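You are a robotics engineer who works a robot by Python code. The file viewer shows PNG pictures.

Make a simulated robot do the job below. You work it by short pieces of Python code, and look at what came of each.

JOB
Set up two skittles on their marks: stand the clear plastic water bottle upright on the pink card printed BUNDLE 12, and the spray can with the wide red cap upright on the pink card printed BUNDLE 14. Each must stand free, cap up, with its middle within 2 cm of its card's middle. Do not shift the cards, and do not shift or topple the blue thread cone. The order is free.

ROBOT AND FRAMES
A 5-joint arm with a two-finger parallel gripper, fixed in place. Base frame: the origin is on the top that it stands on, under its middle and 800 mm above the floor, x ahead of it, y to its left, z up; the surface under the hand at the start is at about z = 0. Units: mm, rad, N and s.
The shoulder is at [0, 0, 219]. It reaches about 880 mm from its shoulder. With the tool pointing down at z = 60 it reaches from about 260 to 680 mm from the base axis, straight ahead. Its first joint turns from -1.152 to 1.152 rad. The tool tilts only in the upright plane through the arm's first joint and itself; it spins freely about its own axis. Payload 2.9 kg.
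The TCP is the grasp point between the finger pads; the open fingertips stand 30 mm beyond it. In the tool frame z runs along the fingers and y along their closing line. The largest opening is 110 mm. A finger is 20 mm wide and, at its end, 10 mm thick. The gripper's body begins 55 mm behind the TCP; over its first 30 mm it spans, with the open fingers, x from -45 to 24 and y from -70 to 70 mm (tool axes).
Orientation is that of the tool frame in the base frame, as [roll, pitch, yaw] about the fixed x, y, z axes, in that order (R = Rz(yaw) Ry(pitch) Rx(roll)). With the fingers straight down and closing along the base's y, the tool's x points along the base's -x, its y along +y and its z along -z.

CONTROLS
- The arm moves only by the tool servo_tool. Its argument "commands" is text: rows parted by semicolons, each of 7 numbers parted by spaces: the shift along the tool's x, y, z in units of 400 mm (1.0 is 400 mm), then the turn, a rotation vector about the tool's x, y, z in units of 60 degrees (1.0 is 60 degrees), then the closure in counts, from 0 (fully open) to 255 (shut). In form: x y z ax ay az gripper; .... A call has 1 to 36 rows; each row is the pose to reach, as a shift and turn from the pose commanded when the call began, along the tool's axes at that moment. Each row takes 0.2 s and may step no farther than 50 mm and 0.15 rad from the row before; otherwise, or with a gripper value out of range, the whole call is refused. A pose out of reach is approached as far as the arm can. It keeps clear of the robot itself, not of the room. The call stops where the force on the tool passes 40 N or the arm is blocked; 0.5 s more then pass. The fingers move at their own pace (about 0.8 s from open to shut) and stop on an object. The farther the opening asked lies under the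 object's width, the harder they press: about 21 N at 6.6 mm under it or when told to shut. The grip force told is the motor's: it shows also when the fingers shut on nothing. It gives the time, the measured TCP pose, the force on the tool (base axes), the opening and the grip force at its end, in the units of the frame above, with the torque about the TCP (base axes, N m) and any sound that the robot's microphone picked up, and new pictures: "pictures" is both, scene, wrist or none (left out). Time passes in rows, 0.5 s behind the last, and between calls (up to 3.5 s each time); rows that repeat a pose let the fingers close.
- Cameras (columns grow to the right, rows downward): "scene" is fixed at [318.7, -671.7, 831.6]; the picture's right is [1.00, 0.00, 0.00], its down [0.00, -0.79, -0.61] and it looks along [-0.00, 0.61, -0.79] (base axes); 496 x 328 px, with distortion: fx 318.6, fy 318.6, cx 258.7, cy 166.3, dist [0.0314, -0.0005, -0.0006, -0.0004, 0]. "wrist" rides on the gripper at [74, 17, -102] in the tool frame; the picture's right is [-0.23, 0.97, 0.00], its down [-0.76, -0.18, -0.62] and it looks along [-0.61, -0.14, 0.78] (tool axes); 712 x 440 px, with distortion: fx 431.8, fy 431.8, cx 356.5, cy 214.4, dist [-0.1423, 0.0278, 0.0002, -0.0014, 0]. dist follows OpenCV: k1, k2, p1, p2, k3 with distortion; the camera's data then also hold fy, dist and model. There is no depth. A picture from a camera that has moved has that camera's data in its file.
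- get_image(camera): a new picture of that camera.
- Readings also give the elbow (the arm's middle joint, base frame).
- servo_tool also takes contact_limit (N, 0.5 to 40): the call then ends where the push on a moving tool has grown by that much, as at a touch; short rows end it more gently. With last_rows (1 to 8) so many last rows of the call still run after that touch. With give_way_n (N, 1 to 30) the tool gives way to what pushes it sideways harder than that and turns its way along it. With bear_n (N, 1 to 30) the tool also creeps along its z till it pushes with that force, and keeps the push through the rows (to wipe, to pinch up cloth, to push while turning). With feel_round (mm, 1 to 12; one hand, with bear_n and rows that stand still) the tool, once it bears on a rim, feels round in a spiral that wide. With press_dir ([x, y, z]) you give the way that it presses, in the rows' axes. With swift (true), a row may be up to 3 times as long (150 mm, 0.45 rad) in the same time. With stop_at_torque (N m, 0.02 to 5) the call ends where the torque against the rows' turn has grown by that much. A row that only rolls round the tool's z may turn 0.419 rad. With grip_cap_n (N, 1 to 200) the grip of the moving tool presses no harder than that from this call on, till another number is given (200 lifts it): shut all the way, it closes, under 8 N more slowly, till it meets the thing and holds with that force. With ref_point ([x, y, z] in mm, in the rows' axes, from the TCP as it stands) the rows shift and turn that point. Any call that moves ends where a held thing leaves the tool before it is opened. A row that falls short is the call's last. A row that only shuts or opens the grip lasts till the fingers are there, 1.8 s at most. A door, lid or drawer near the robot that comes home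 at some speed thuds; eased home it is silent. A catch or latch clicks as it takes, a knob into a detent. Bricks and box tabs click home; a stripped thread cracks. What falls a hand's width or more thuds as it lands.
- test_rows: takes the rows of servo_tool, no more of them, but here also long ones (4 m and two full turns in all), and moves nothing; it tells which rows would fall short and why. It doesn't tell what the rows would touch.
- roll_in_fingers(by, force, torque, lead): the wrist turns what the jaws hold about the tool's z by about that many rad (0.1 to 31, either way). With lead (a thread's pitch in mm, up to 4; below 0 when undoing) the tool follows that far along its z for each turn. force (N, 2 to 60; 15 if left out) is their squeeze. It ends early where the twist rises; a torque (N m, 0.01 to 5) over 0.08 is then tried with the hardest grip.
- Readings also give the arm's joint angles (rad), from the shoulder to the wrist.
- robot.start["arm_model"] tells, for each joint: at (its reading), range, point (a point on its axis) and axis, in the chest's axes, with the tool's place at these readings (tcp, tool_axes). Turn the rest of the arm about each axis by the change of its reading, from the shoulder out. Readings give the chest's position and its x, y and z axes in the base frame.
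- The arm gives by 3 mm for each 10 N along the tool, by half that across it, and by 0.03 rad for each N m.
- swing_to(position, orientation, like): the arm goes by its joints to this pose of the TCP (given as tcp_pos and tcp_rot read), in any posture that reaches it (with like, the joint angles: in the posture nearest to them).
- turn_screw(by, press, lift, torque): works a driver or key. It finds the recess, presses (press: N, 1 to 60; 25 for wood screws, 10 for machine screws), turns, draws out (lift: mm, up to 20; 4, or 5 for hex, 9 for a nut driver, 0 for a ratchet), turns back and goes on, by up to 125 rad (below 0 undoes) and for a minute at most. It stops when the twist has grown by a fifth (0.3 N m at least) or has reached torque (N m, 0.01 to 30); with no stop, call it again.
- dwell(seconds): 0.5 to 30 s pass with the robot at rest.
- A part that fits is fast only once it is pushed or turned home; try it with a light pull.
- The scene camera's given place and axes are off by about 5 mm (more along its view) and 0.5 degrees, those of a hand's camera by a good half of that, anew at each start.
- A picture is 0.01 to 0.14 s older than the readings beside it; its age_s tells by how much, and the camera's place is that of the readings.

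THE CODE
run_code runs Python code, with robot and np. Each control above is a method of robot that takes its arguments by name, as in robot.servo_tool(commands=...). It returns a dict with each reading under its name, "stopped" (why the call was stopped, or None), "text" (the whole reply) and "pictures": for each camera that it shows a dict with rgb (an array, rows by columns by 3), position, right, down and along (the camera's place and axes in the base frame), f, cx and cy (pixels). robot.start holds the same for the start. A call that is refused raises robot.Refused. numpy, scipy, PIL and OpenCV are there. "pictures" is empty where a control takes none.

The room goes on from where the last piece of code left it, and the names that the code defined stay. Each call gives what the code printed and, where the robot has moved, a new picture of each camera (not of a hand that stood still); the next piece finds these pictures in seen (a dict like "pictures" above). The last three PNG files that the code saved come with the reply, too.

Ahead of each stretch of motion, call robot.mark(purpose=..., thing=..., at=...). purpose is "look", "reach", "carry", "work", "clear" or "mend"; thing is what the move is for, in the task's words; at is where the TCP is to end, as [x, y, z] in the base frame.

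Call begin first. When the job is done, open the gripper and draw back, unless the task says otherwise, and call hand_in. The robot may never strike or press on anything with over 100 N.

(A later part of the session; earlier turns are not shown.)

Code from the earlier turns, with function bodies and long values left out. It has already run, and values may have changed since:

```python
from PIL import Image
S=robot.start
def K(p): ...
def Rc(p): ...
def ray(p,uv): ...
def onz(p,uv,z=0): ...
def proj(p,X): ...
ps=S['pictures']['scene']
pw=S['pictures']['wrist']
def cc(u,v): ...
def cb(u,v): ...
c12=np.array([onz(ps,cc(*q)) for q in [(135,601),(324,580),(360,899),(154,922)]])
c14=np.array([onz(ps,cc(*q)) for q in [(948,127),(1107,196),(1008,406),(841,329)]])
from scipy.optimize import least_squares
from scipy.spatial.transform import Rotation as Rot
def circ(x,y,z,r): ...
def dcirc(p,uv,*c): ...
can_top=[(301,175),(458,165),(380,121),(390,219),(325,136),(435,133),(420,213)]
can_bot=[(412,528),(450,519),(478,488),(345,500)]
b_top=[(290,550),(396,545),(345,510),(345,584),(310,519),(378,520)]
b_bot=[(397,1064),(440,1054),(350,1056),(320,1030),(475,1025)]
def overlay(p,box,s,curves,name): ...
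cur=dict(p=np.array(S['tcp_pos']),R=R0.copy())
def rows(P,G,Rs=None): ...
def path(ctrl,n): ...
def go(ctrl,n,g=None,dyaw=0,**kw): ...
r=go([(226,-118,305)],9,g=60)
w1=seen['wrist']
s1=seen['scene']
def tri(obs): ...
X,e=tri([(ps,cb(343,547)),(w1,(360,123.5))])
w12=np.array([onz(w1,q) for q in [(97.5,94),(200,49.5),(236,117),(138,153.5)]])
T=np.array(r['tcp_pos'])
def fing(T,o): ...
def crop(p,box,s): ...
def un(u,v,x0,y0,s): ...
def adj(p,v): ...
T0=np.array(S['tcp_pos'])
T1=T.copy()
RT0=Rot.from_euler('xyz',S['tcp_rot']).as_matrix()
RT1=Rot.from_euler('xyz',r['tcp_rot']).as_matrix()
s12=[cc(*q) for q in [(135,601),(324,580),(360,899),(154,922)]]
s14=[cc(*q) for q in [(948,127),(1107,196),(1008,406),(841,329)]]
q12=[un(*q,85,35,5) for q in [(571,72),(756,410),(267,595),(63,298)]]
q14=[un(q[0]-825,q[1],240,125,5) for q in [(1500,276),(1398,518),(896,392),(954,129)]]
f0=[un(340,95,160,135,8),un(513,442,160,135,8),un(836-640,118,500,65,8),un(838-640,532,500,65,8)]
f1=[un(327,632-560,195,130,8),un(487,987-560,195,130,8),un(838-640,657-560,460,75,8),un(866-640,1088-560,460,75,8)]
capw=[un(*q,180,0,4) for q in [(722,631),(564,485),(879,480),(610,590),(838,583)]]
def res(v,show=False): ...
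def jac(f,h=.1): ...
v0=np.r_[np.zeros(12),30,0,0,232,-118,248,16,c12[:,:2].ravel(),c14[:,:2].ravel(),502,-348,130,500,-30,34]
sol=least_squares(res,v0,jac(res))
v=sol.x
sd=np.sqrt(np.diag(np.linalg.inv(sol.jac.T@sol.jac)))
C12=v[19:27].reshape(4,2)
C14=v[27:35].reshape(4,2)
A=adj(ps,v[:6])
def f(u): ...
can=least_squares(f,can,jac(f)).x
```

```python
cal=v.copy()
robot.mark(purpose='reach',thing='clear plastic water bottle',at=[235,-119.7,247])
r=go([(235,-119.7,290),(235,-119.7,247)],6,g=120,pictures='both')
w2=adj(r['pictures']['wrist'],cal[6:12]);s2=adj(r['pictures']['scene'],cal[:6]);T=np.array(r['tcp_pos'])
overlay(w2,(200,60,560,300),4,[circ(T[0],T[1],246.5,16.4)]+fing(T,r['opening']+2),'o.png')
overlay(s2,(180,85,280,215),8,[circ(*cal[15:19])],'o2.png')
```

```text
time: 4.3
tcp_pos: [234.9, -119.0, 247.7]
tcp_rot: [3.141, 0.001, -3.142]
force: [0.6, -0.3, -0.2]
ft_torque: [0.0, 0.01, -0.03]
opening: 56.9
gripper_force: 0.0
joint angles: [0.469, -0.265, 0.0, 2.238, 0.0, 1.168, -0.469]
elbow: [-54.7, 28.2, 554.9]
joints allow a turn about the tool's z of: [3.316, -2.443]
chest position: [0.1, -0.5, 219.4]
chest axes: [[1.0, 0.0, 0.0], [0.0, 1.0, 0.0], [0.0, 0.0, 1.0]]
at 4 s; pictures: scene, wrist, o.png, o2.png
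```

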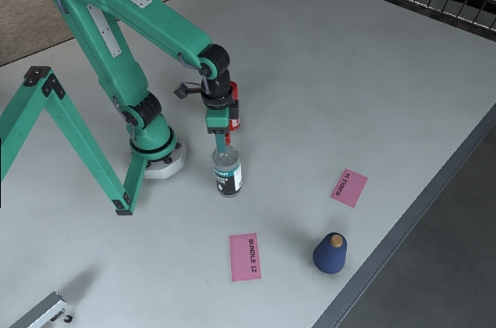

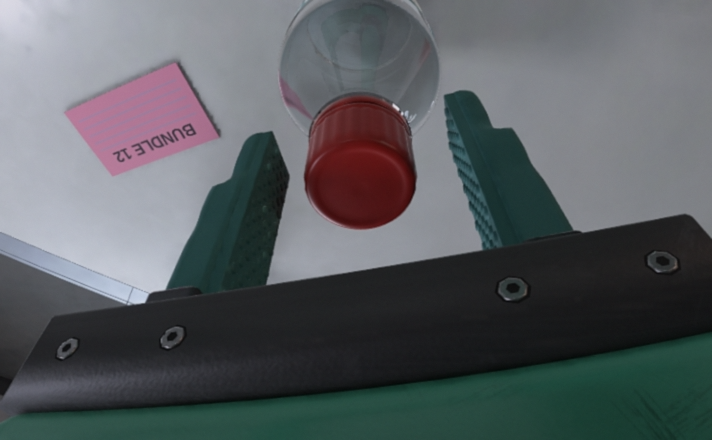

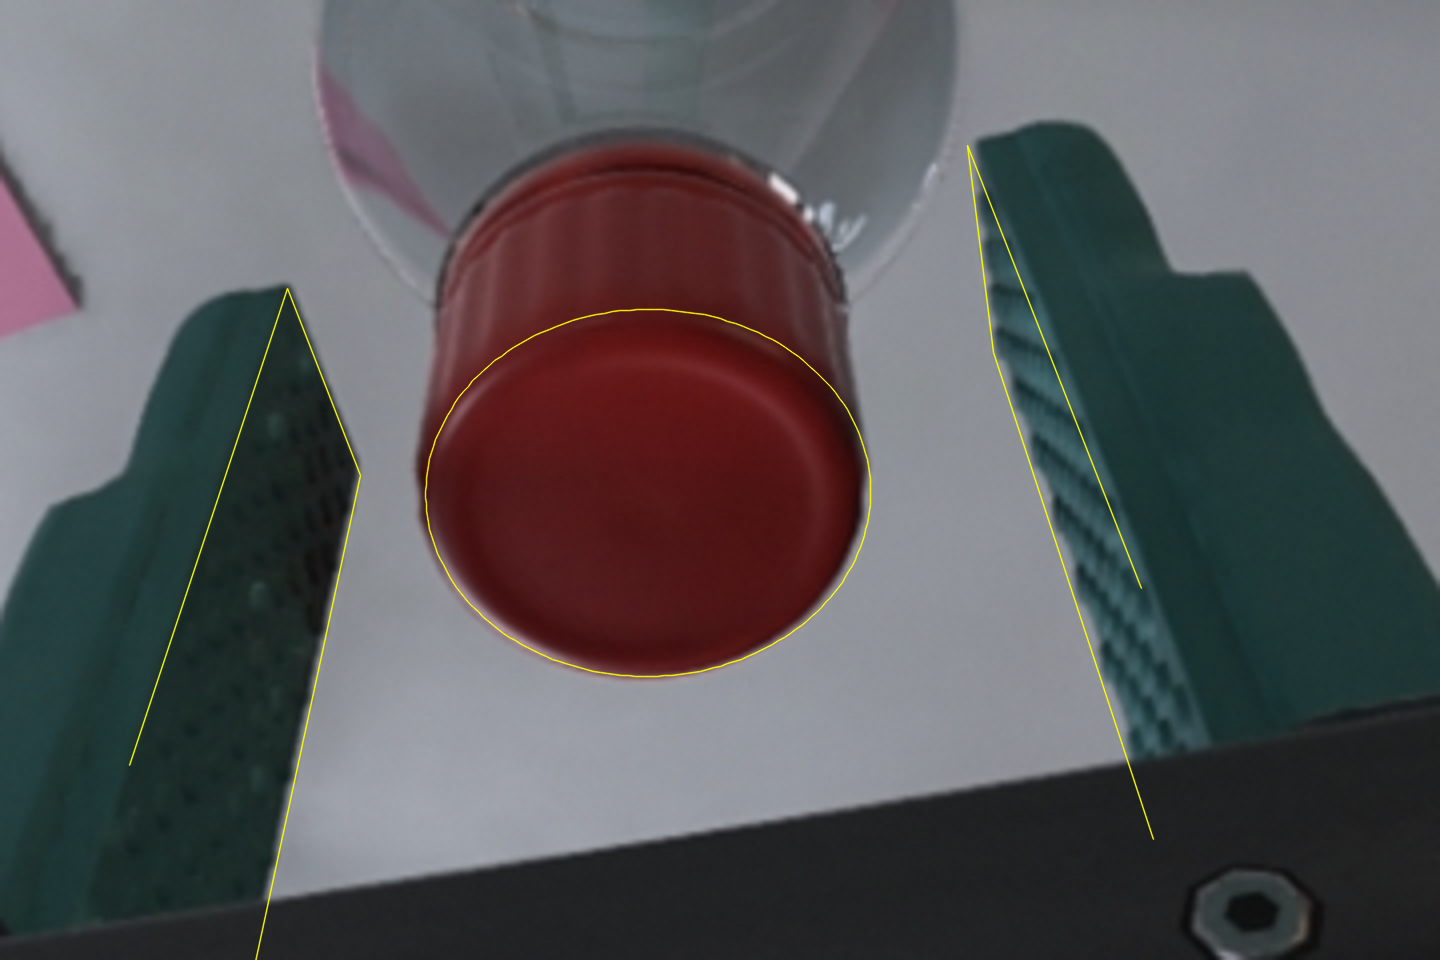

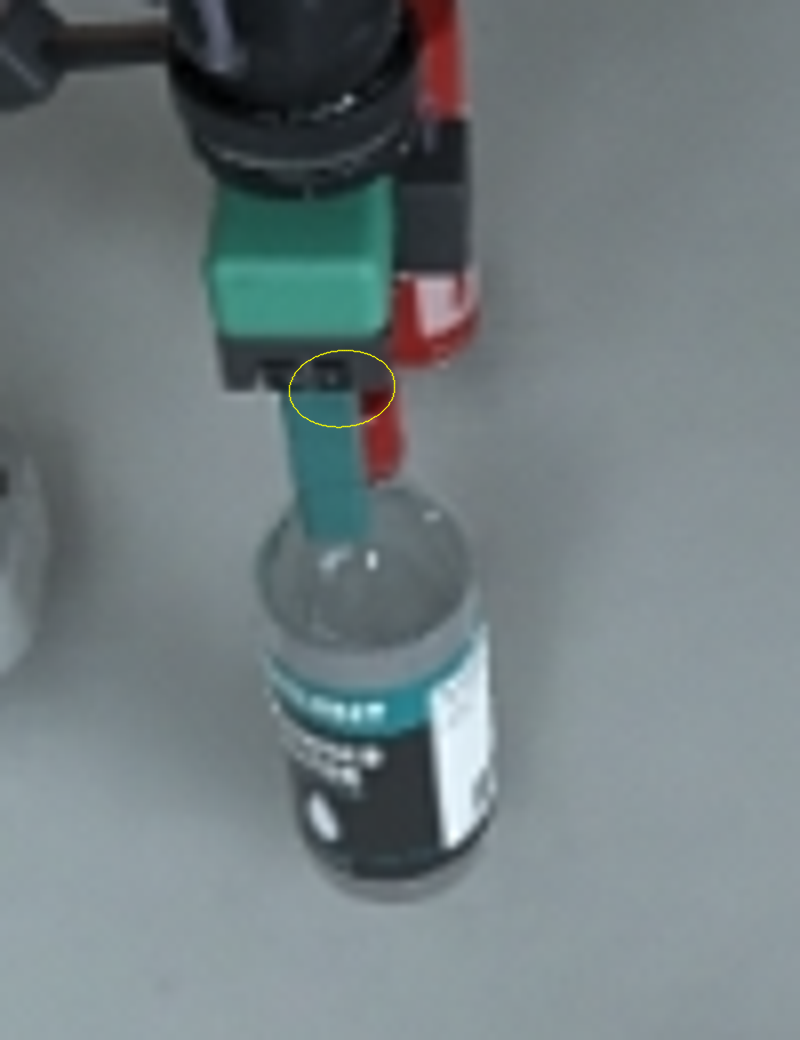

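```python
def grip(g,**kw):
    r=robot.servo_tool(commands='0 0 0 0 0 0 %d'%g,**kw);cur['g']=g;print(r['text']);return r
r=grip(255)
if 27<r['opening']<37 and r['gripper_force']>15 and not r['stopped']:
    robot.mark(purpose='carry',thing='clear plastic water bottle',at=[287,-337.5,247.5])
    r=go([(235,-119.7,270),(237,-128,285)],5)
```

```text
time: 5.1
tcp_pos: [235.0, -119.1, 248.0]
tcp_rot: [3.141, 0.001, -3.142]
force: [-0.1, -0.9, -0.2]
mean force: [0.39, -0.53, 0.22]
ft_torque: [0.04, 0.0, 0.01]
opening: 33.7
gripper_force: 20.9
joint angles: [0.469, -0.265, 0.0, 2.238, 0.0, 1.169, -0.469]
elbow: [-54.7, 28.2, 554.9]
joints allow a turn about the tool's z of: [3.316, -2.443]
chest position: [0.1, -0.5, 219.4]
chest axes: [[1.0, 0.0, 0.0], [0.0, 1.0, 0.0], [0.0, 0.0, 1.0]]
time: 6.5
tcp_pos: [238.9, -128.2, 287.4]
tcp_rot: [3.141, 0.001, -3.142]
force: [1.2, 0.1, -6.0]
ft_torque: [0.01, 0.01, 0.01]
opening: 34.1
gripper_force: 21.1
joint angles: [0.492, -0.276, 0.0, 2.129, 0.0, 1.29, -0.492]
elbow: [-56.6, 31.6, 554.8]
joints allow a turn about the tool's z of: [3.491, -2.443]
chest position: [0.1, -0.5, 219.4]
chest axes: [[1.0, 0.0, 0.0], [0.0, 1.0, 0.0], [0.0, 0.0, 1.0]]
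at 7 s; pictures: scene, wrist
```

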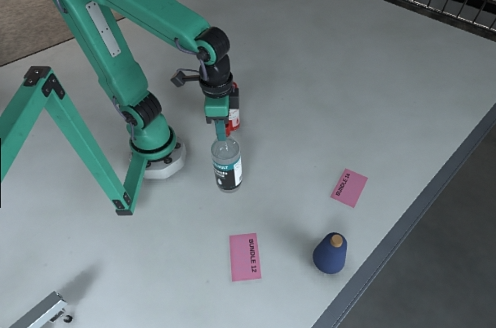

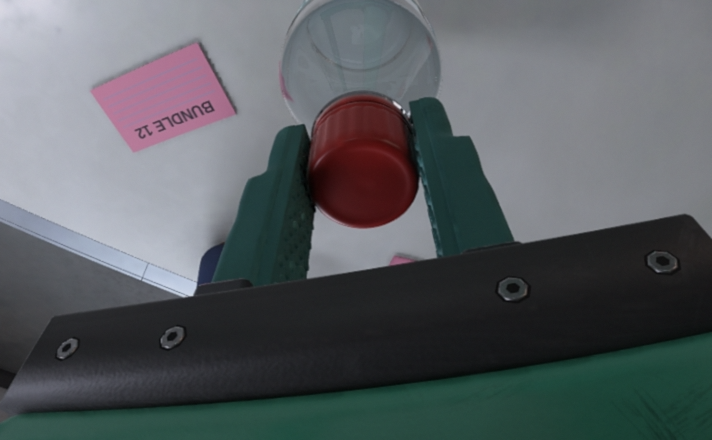

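```python
r=go([(262,-235,292),(287,-337.5,288),(287,-337.5,257)],13,pictures='both')
w3=adj(r['pictures']['wrist'],cal[6:12]);s3=adj(r['pictures']['scene'],cal[:6]);T=np.array(r['tcp_pos'])
card=lambda C:np.c_[np.r_[C,C[:1]],np.full(5,.6)]
overlay(w3,(180,0,540,240),4,[circ(T[0],T[1],T[2]-1.3,16.4),card(C12)],'o.png')
overlay(s3,(200,170,300,300),8,[circ(T[0],T[1],T[2]-248+3,35.8),card(C12)],'o2.png')
```

```text
time: 9.6
tcp_pos: [289.6, -337.5, 258.1]
tcp_rot: [3.141, 0.001, -3.142]
force: [0.2, -0.2, -7.1]
ft_torque: [0.0, 0.0, 0.0]
opening: 34.1
gripper_force: 21.1
joint angles: [0.864, 0.255, 0.0, 1.646, 0.0, 1.241, -0.864]
elbow: [72.6, -86.3, 538.2]
joints allow a turn about the tool's z of: [3.84, -2.094]
chest position: [0.1, -0.5, 219.4]
chest axes: [[1.0, 0.0, 0.0], [0.0, 1.0, 0.0001], [0.0, -0.0001, 1.0]]
at 10 s; pictures: scene, wrist, o.png, o2.png
```

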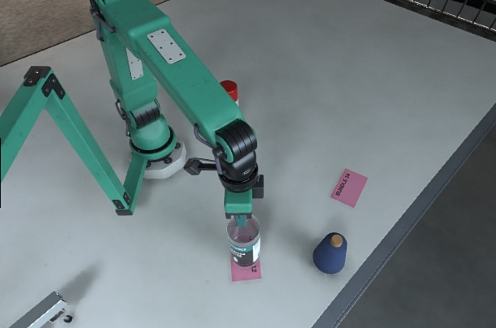

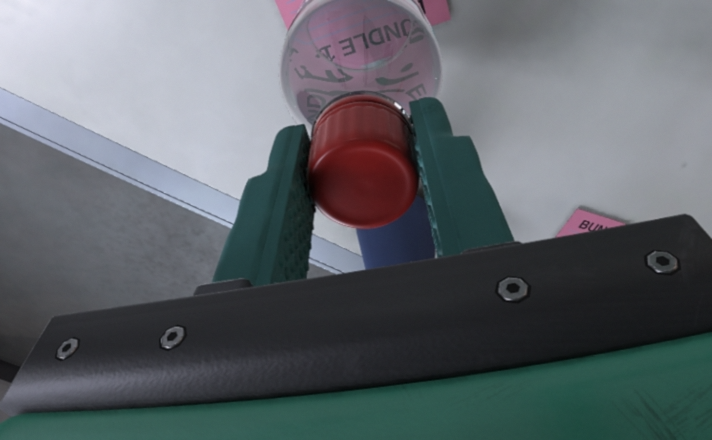

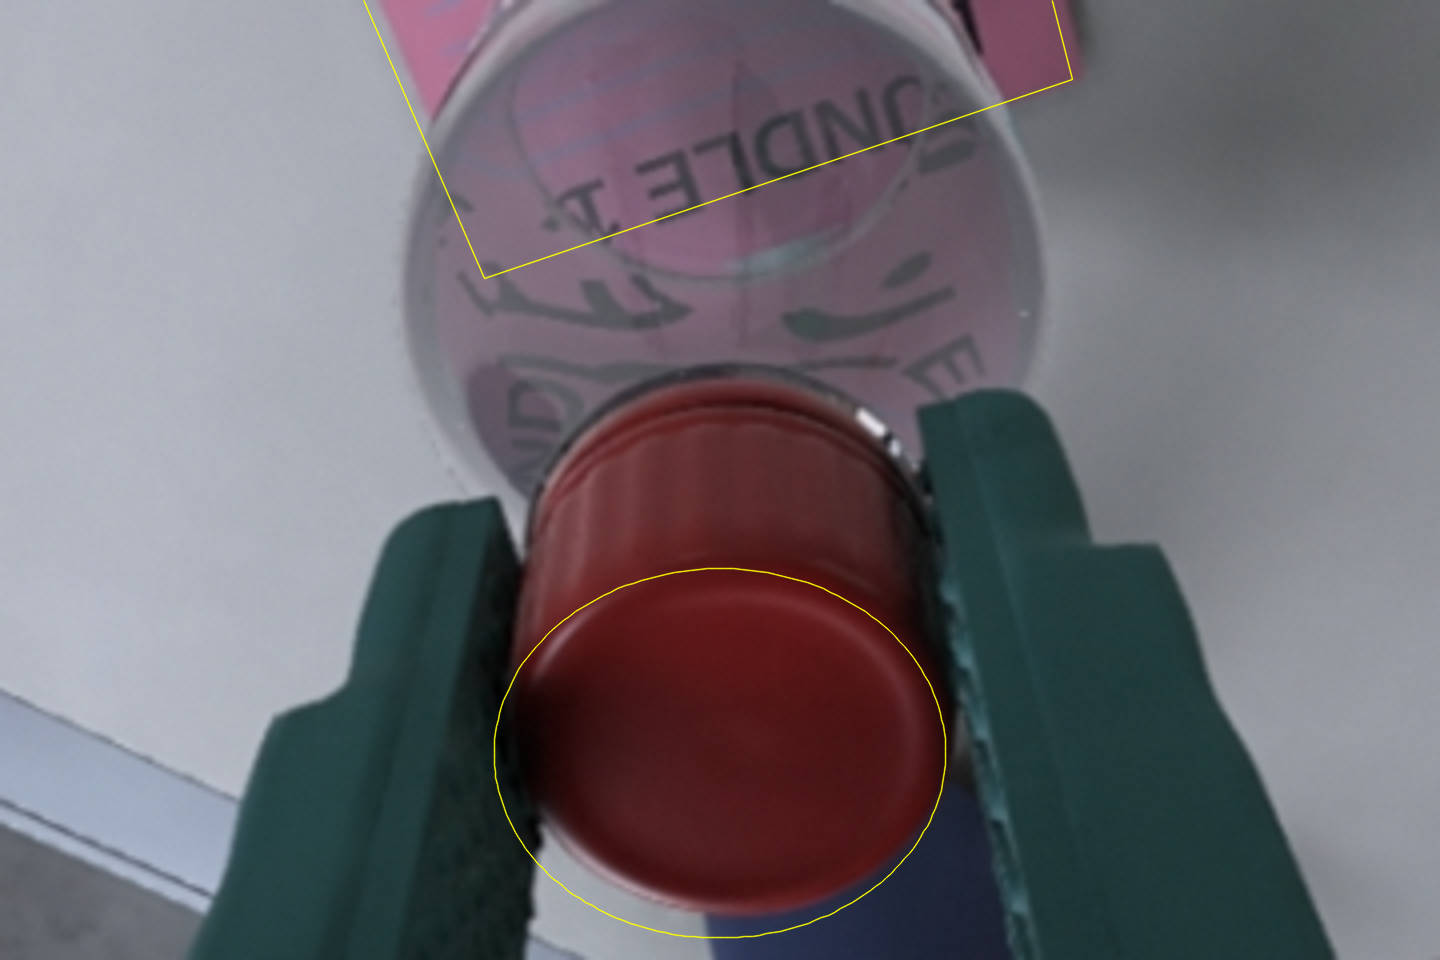

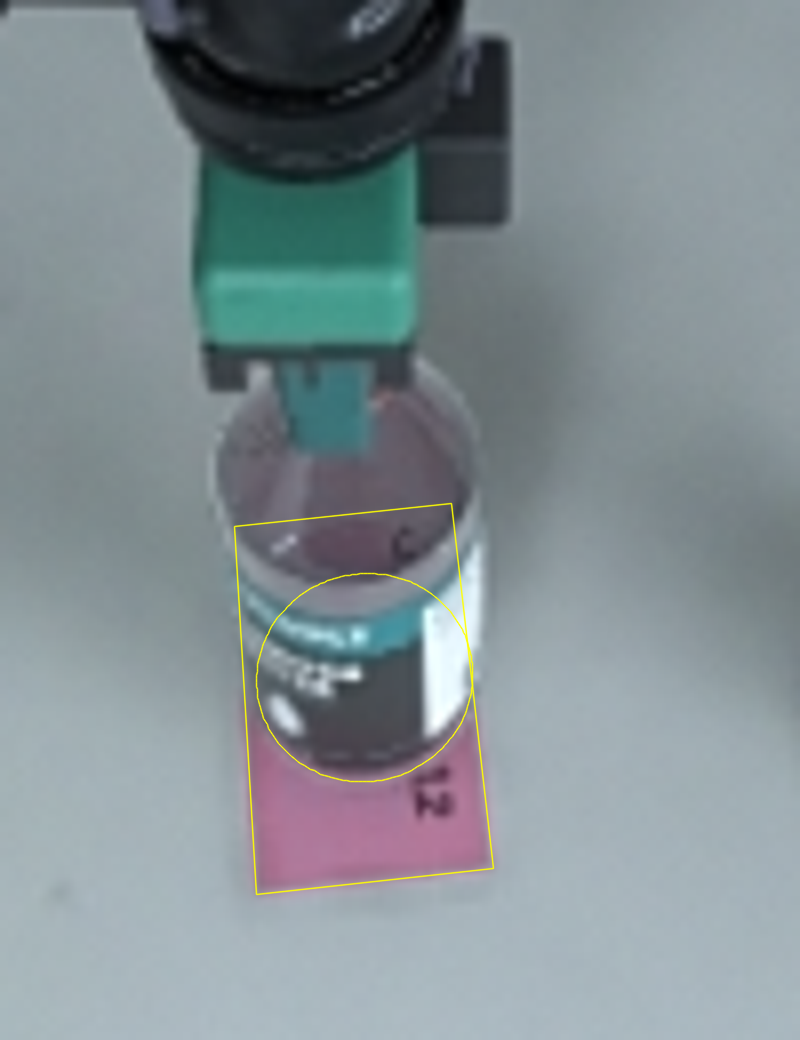

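```python
r=go([(285.7,-337.7,254),(285.7,-337.7,244)],6,contact_limit=5)
```

```text
time: 11.3
tcp_pos: [286.2, -337.7, 249.4]
tcp_rot: [3.141, 0.001, -3.142]
force: [0.0, 0.5, -4.9]
ft_torque: [0.17, -0.12, -0.02]
opening: 34.1
gripper_force: 21.1
joint angles: [0.867, 0.253, 0.0, 1.669, 0.0, 1.22, -0.867]
elbow: [74.1, -87.0, 545.0]
joints allow a turn about the tool's z of: [3.84, -2.094]
chest position: [0.1, -0.5, 219.4]
chest axes: [[1.0, 0.0, 0.0], [0.0, 1.0, 0.0], [0.0, 0.0, 1.0]]
stopped in row 6: the force on the tool changed by as much as was asked; the commanded pose now lies on the row's line, as far along as the tool got
at 11 s; pictures: scene, wrist
```

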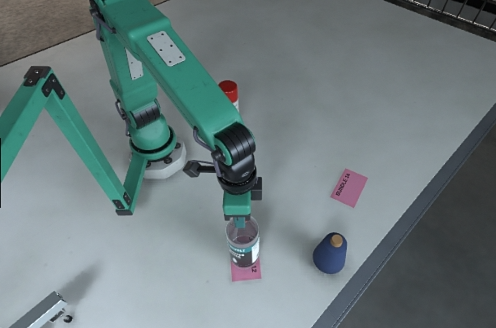

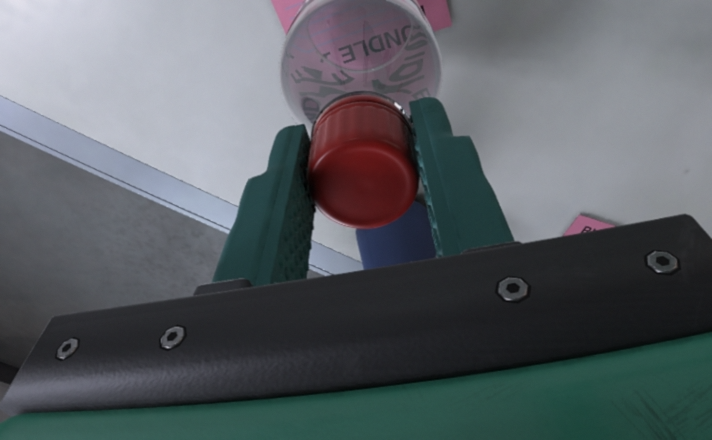

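```python
robot.mark(purpose='clear',thing='clear plastic water bottle',at=[286,-337.7,310])
p=cur['p']+[0,0,-1.2]
r=robot.servo_tool(commands=rows([p,p,p],[255,165,100]));print(r['text']);cur.update(p=p,g=100)
```

```text
time: 12.8
tcp_pos: [286.1, -338.7, 248.3]
tcp_rot: [3.141, 0.001, -3.142]
force: [0.7, -0.1, -0.5]
mean force: [-0.08, -0.01, -0.11]
ft_torque: [-0.01, -0.03, 0.01]
opening: 66.9
gripper_force: 0.1
joint angles: [0.867, 0.255, 0.0, 1.672, 0.0, 1.215, -0.867]
elbow: [75.3, -86.1, 540.7]
joints allow a turn about the tool's z of: [3.84, -2.094]
chest position: [0.1, -0.5, 219.4]
chest axes: [[1.0, 0.0, 0.0], [0.0, 1.0, 0.0], [0.0, 0.0, 1.0]]
at 13 s; pictures: scene, wrist
```

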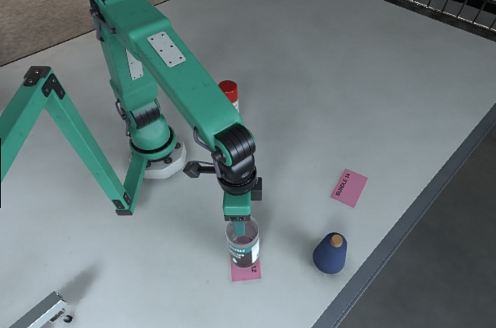

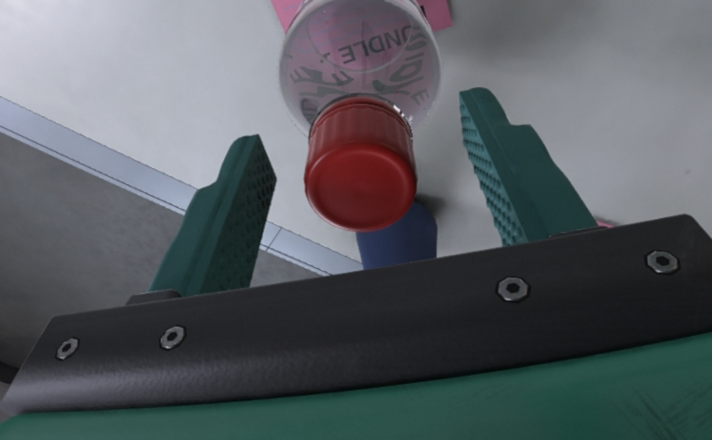

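```python
x,y,_=cur['p']
robot.mark(purpose='reach',thing='spray can with the wide red cap',at=[226,157,230])
r=go([(x,y,280),(x,y,325),(330,-100,310),(226,157,275),(226,157,230)],22,g=0,pictures='both')
w4=adj(r['pictures']['wrist'],cal[6:12]);s4=adj(r['pictures']['scene'],cal[:6]);T=np.array(r['tcp_pos'])
overlay(w4,(180,0,540,240),4,[circ(*can),circ(can[0],can[1],can[2]-47,can[3])]+fing(T,r['opening']+2),'o.png')
overlay(s4,(200,170,300,300),8,[circ(286,-338,3,35.8),circ(286,-338,247,16.4),card(C12)],'o2.png')
```

```text
time: 17.8
tcp_pos: [226.6, 156.2, 230.9]
tcp_rot: [3.141, 0.001, 3.139]
force: [0.1, -0.3, -0.6]
ft_torque: [0.0, -0.01, -0.01]
opening: 110.0
gripper_force: 0.2
joint angles: [-0.606, -0.209, 0.0, 2.243, 0.0, 1.107, 0.609]
elbow: [-34.5, -23.7, 555.8]
joints allow a turn about the tool's z of: [2.269, -3.491]
chest position: [0.1, -0.5, 219.4]
chest axes: [[1.0, 0.0, 0.0], [0.0, 1.0, 0.0], [0.0, 0.0, 1.0]]
at 18 s; pictures: scene, wrist, o.png, o2.png
```

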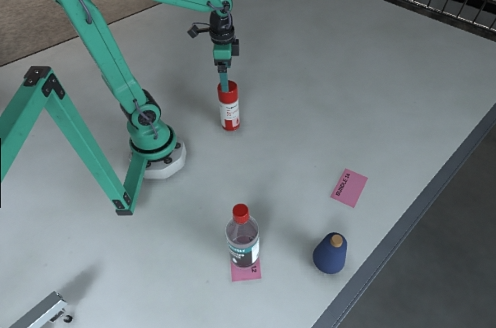

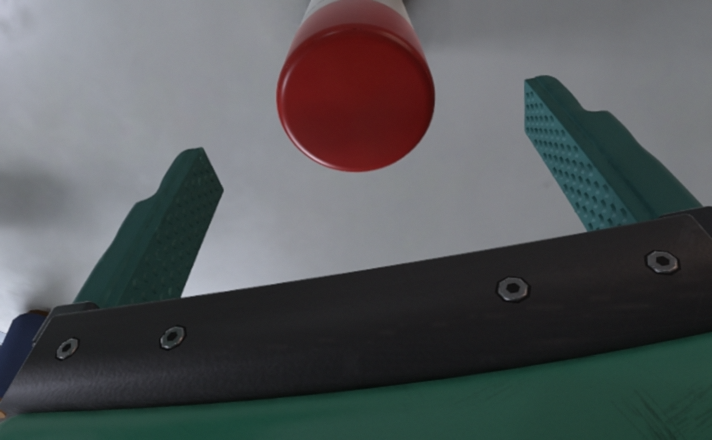

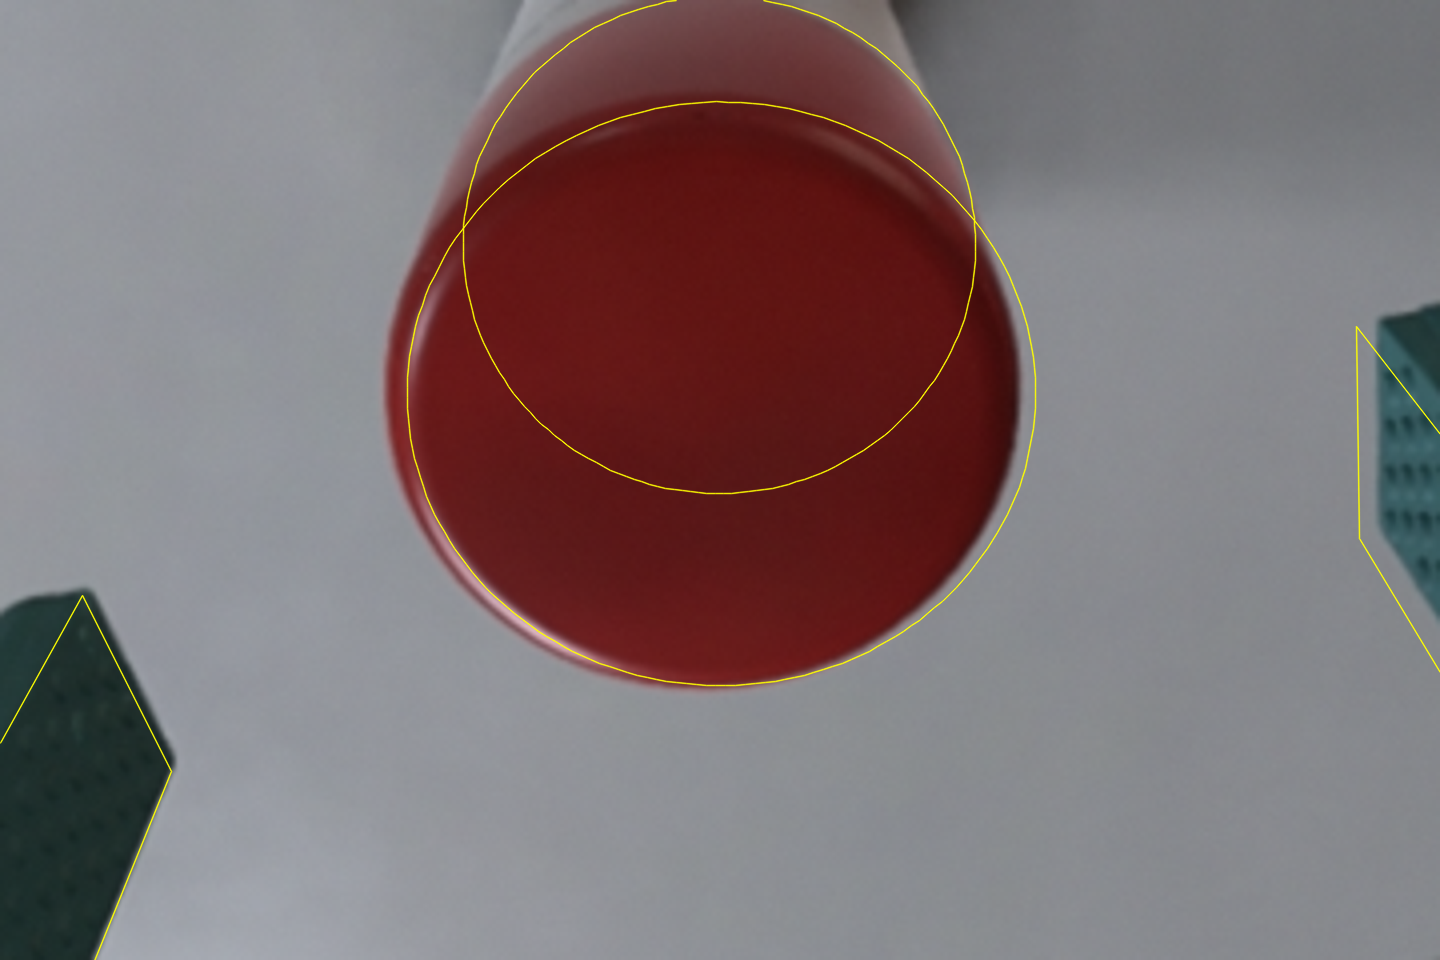

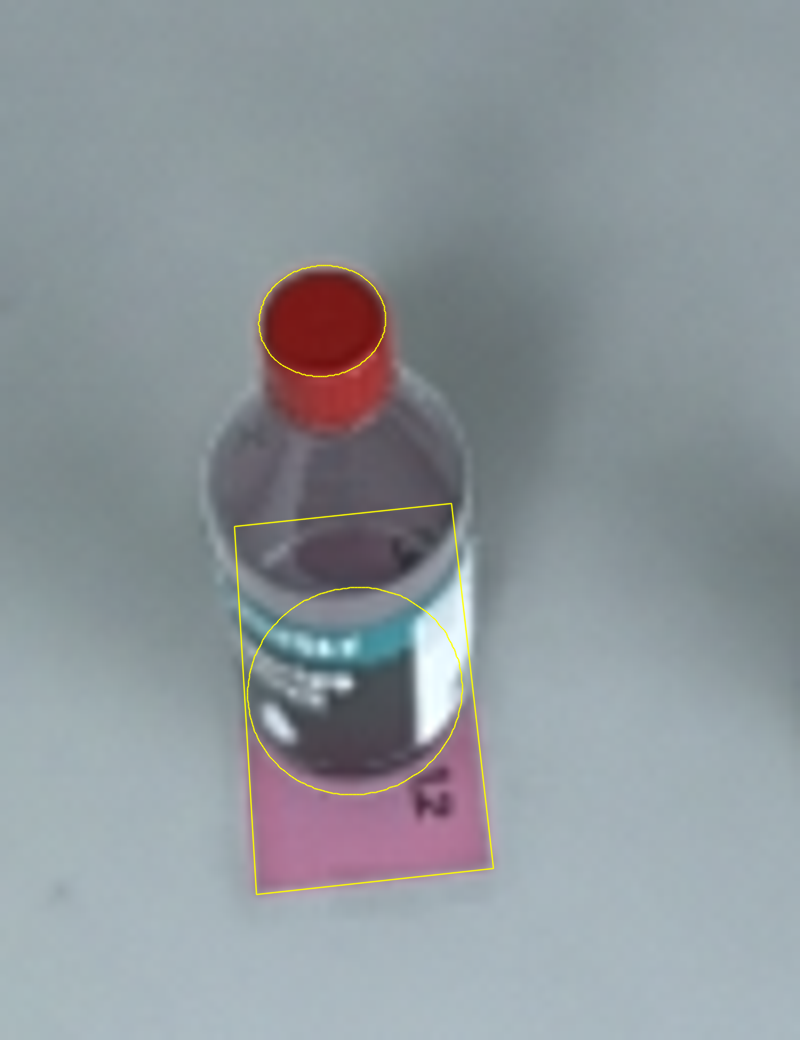

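```python
robot.mark(purpose='reach',thing='spray can with the wide red cap',at=[225.7,154.7,130])
r=go([(225.7,154.7,205),(225.7,154.7,130)],7,g=45)
if not r['stopped'] and np.linalg.norm(r['force'])<3:
    r=grip(255,pictures='both');Tg=np.array(r['tcp_pos'])
```

```text
time: 19.7
tcp_pos: [226.4, 155.1, 129.8]
tcp_rot: [3.141, 0.001, 3.139]
force: [-0.7, 0.4, -0.3]
ft_torque: [0.0, 0.01, -0.03]
opening: 91.2
gripper_force: 0.1
joint angles: [-0.602, -0.024, 0.0, 2.416, 0.0, 0.75, 0.606]
elbow: [17.9, 11.8, 561.5]
joints allow a turn about the tool's z of: [2.269, -3.491]
chest position: [0.1, -0.5, 219.4]
chest axes: [[1.0, 0.0, 0.0], [0.0, 1.0, 0.0], [0.0, 0.0, 1.0]]
time: 20.8
tcp_pos: [226.2, 155.1, 129.3]
tcp_rot: [3.141, 0.001, 3.139]
force: [0.5, 0.5, 0.7]
mean force: [-0.29, 0.0, 0.16]
ft_torque: [0.08, 0.02, 0.02]
opening: 65.7
gripper_force: 21.7
joint angles: [-0.602, -0.023, 0.0, 2.417, 0.0, 0.749, 0.606]
elbow: [17.9, 11.8, 561.5]
joints allow a turn about the tool's z of: [2.269, -3.491]
chest position: [0.1, -0.5, 219.4]
chest axes: [[1.0, 0.0, 0.0], [0.0, 1.0, 0.0], [0.0, 0.0, 1.0]]
at 21 s; pictures: scene, wrist
```

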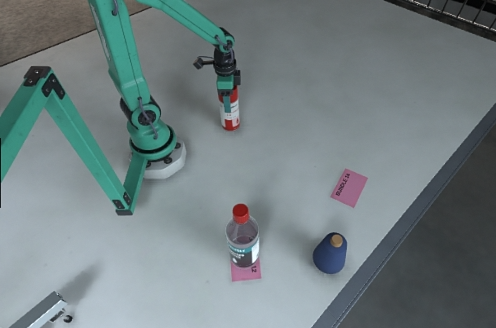

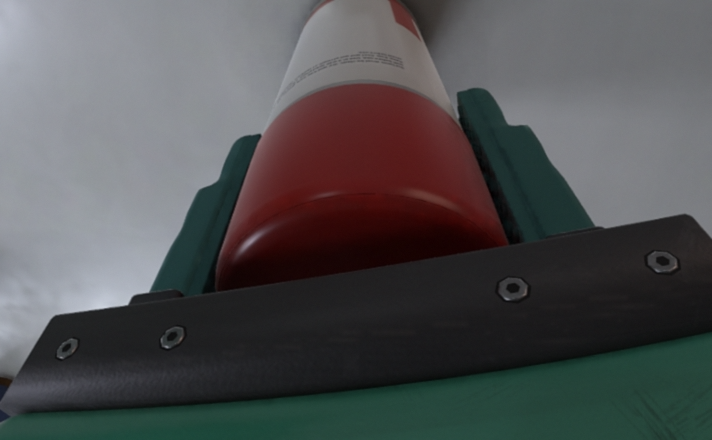

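```python
robot.mark(purpose='carry',thing='spray can with the wide red cap',at=[607,-116,130])
r=go([(225.7,154.7,145),(225.7,154.7,185),(416,20,195),(606.5,-116,185),(606.5,-116,140)],22,pictures='both')
w5=adj(r['pictures']['wrist'],cal[6:12]);s5=adj(r['pictures']['scene'],cal[:6]);T=np.array(r['tcp_pos'])
overlay(w5,(180,0,540,240),4,[circ(T[0],T[1],T[2]-129.5,32.5),card(C14)],'o.png')
overlay(s5,(305,110,405,220),9,[circ(T[0],T[1],T[2]-129.5+1,32),card(C14)],'o2.png')
```

```text
time: 25.7
tcp_pos: [606.9, -116.2, 139.5]
tcp_rot: [3.141, 0.001, 3.139]
force: [0.3, 0.7, -3.9]
ft_torque: [-0.01, 0.03, 0.01]
opening: 65.7
gripper_force: 21.2
joint angles: [0.19, 0.895, 0.0, 0.963, 0.0, 1.285, -0.187]
elbow: [279.7, -52.6, 408.4]
joints allow a turn about the tool's z of: [3.142, -2.793]
chest position: [0.1, -0.5, 219.4]
chest axes: [[1.0, 0.0, 0.0], [0.0, 1.0, 0.0], [0.0, 0.0, 1.0]]
at 26 s; pictures: scene, wrist, o.png, o2.png
```

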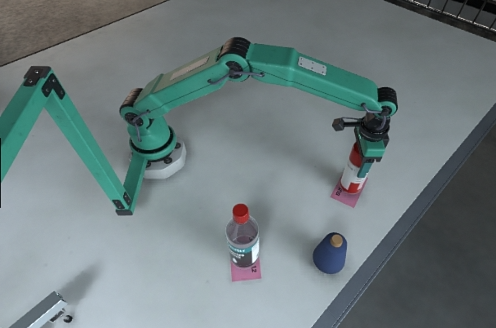

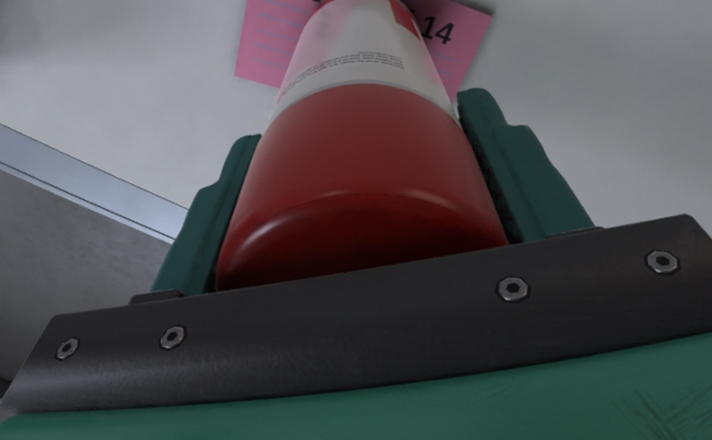

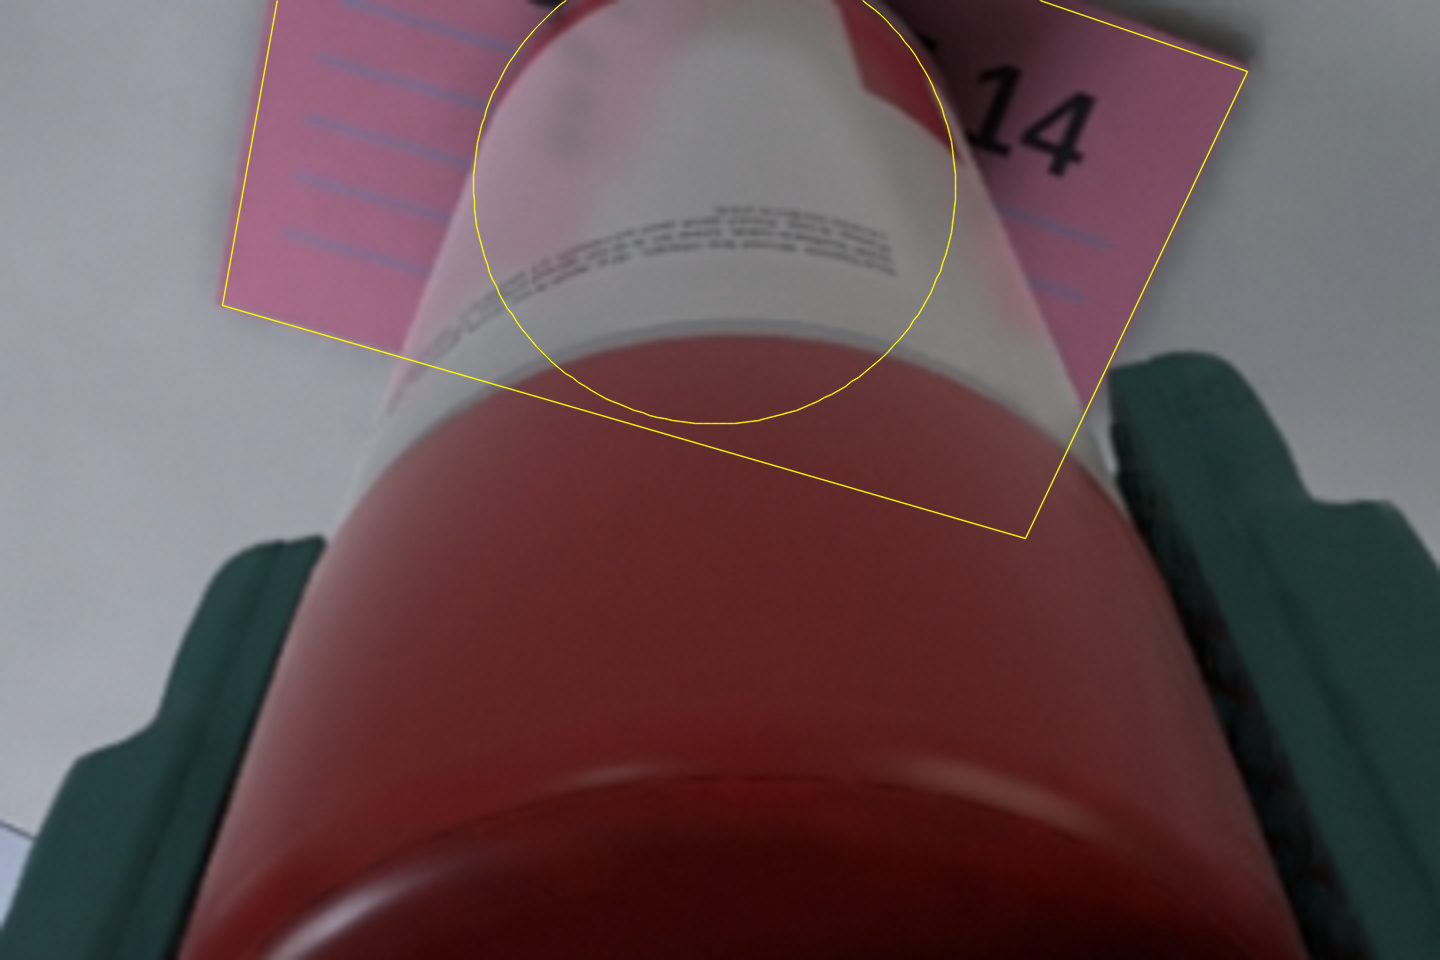

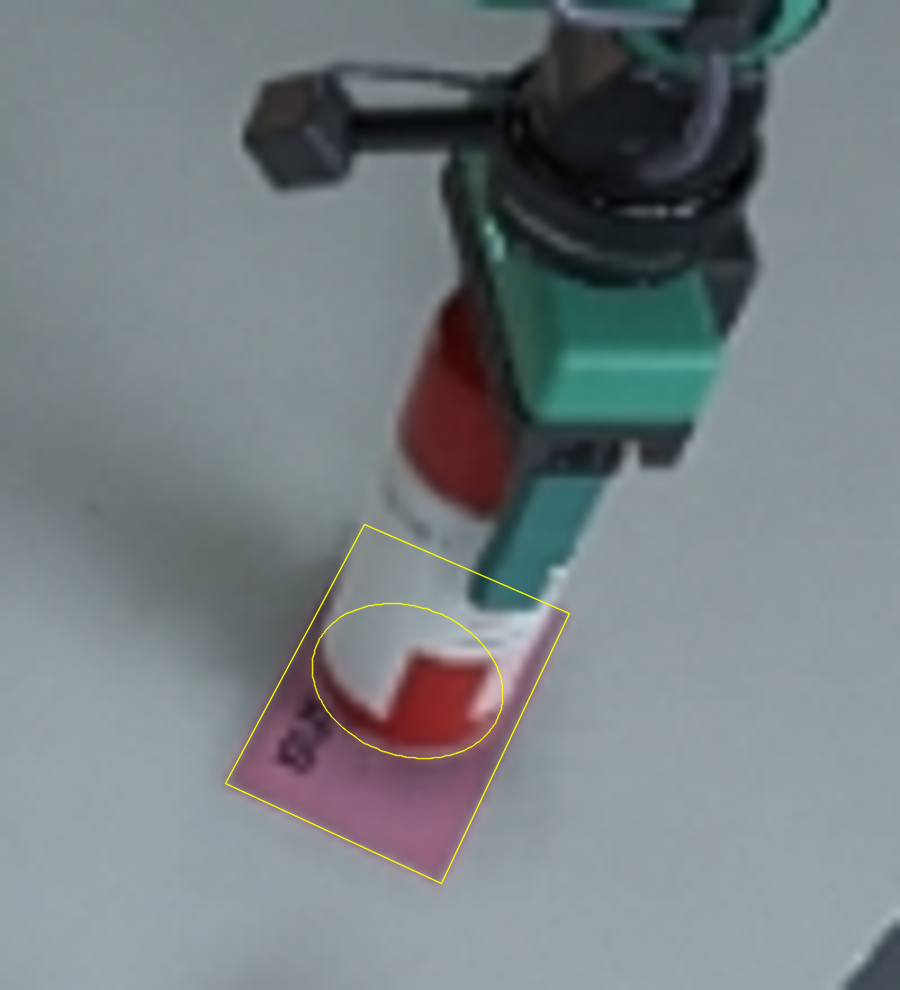

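```python
r=go([(606.5,-116,126.5)],6,contact_limit=4)
if r['tcp_pos'][2]<132 and (r['stopped'] or r['force'][2]>-1.5):
    p=cur['p']+[0,0,-0.8 if r['force'][2]<-1.5 else 0]
    robot.mark(purpose='clear',thing='spray can with the wide red cap',at=[500,-90,275])
    r=robot.servo_tool(commands=rows([p,p],[90,0]));print(r['text']);cur.update(p=p,g=0)
    x,y,_=p
    print(robot.test_rows(commands=rows(path([(x,y,190),(x,y,265),(500,-90,275)],10)[0],0))['text'])
```

```text
time: 27.4
tcp_pos: [605.5, -115.0, 131.4]
tcp_rot: [3.141, -0.001, 3.139]
force: [0.7, -0.4, -2.6]
ft_torque: [0.0, 0.01, -0.01]
opening: 65.7
gripper_force: 21.1
joint angles: [0.188, 0.902, 0.0, 0.974, 0.0, 1.265, -0.187]
elbow: [276.4, -54.5, 408.8]
joints allow a turn about the tool's z of: [3.142, -2.793]
chest position: [0.1, -0.5, 219.4]
chest axes: [[1.0, 0.0, 0.0], [0.0, 1.0, 0.0], [0.0, 0.0, 1.0]]
stopped in row 6: the force on the tool changed by as much as was asked; the commanded pose now lies on the row's line, as far along as the tool got
time: 28.6
tcp_pos: [607.2, -115.2, 130.7]
tcp_rot: [3.141, 0.001, 3.139]
force: [0.2, -0.3, 0.0]
ft_torque: [0.01, 0.01, 0.0]
opening: 109.8
gripper_force: 0.0
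joint angles: [0.188, 0.902, 0.0, 0.974, 0.0, 1.265, -0.187]
elbow: [276.4, -54.5, 408.8]
joints allow a turn about the tool's z of: [3.142, -2.793]
chest position: [0.1, -0.5, 219.4]
chest axes: [[1.0, 0.0, 0.0], [0.0, 1.0, 0.0], [0.0, 0.0, 1.0]]
every row is in reach
at 29 s; pictures: scene, wrist
```

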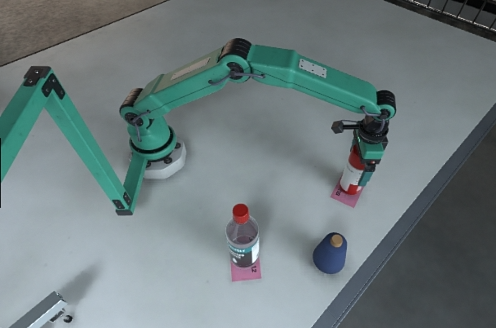

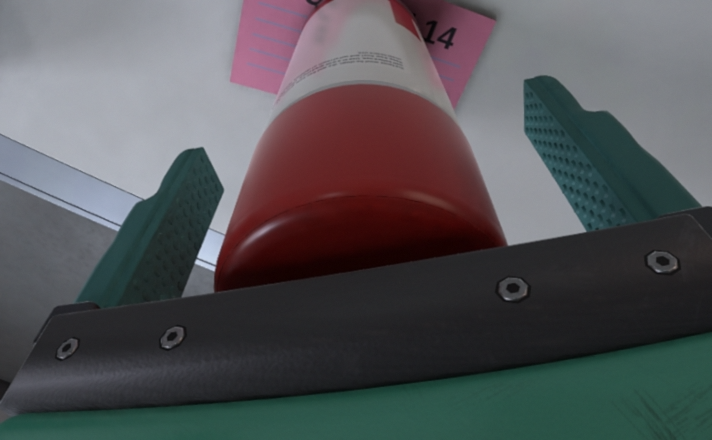

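```python
r=go([(x,y,190),(x,y,265),(500,-90,275)],10,pictures='both')
w6=adj(r['pictures']['wrist'],cal[6:12]);s6=adj(r['pictures']['scene'],cal[:6])
m12=C12.mean(0);m14=C14.mean(0)
overlay(s6,(210,120,410,300),7,[circ(*m14,1,32),circ(*m14,175,31.5),card(C14),card(C12),circ(*m12,247,16.4),circ(*m12,3,35.8),circ(*cal[35:38],12)],'o.png')
overlay(w6,(180,40,540,320),3,[circ(*m14,1,32),circ(*m14,175,31.5),card(C14)],'o2.png')
Image.fromarray(np.clip(np.abs(s6['rgb'].astype(int)-ps['rgb'])*3,0,255).astype(np.uint8)).resize((992,656)).save('d.png')
```

```text
time: 31.0
tcp_pos: [500.4, -90.2, 274.8]
tcp_rot: [3.141, 0.001, 3.139]
force: [-0.1, 0.0, 0.3]
ft_torque: [0.03, -0.02, 0.04]
opening: 109.8
gripper_force: 0.1
joint angles: [0.18, 0.438, 0.0, 1.33, 0.0, 1.372, -0.176]
elbow: [165.6, -29.0, 514.4]
joints allow a turn about the tool's z of: [3.142, -2.793]
chest position: [0.1, -0.5, 219.4]
chest axes: [[1.0, 0.0, 0.0], [0.0, 1.0, 0.0], [0.0, 0.0, 1.0]]
at 31 s; pictures: scene, wrist, o.png, o2.png, d.png
```

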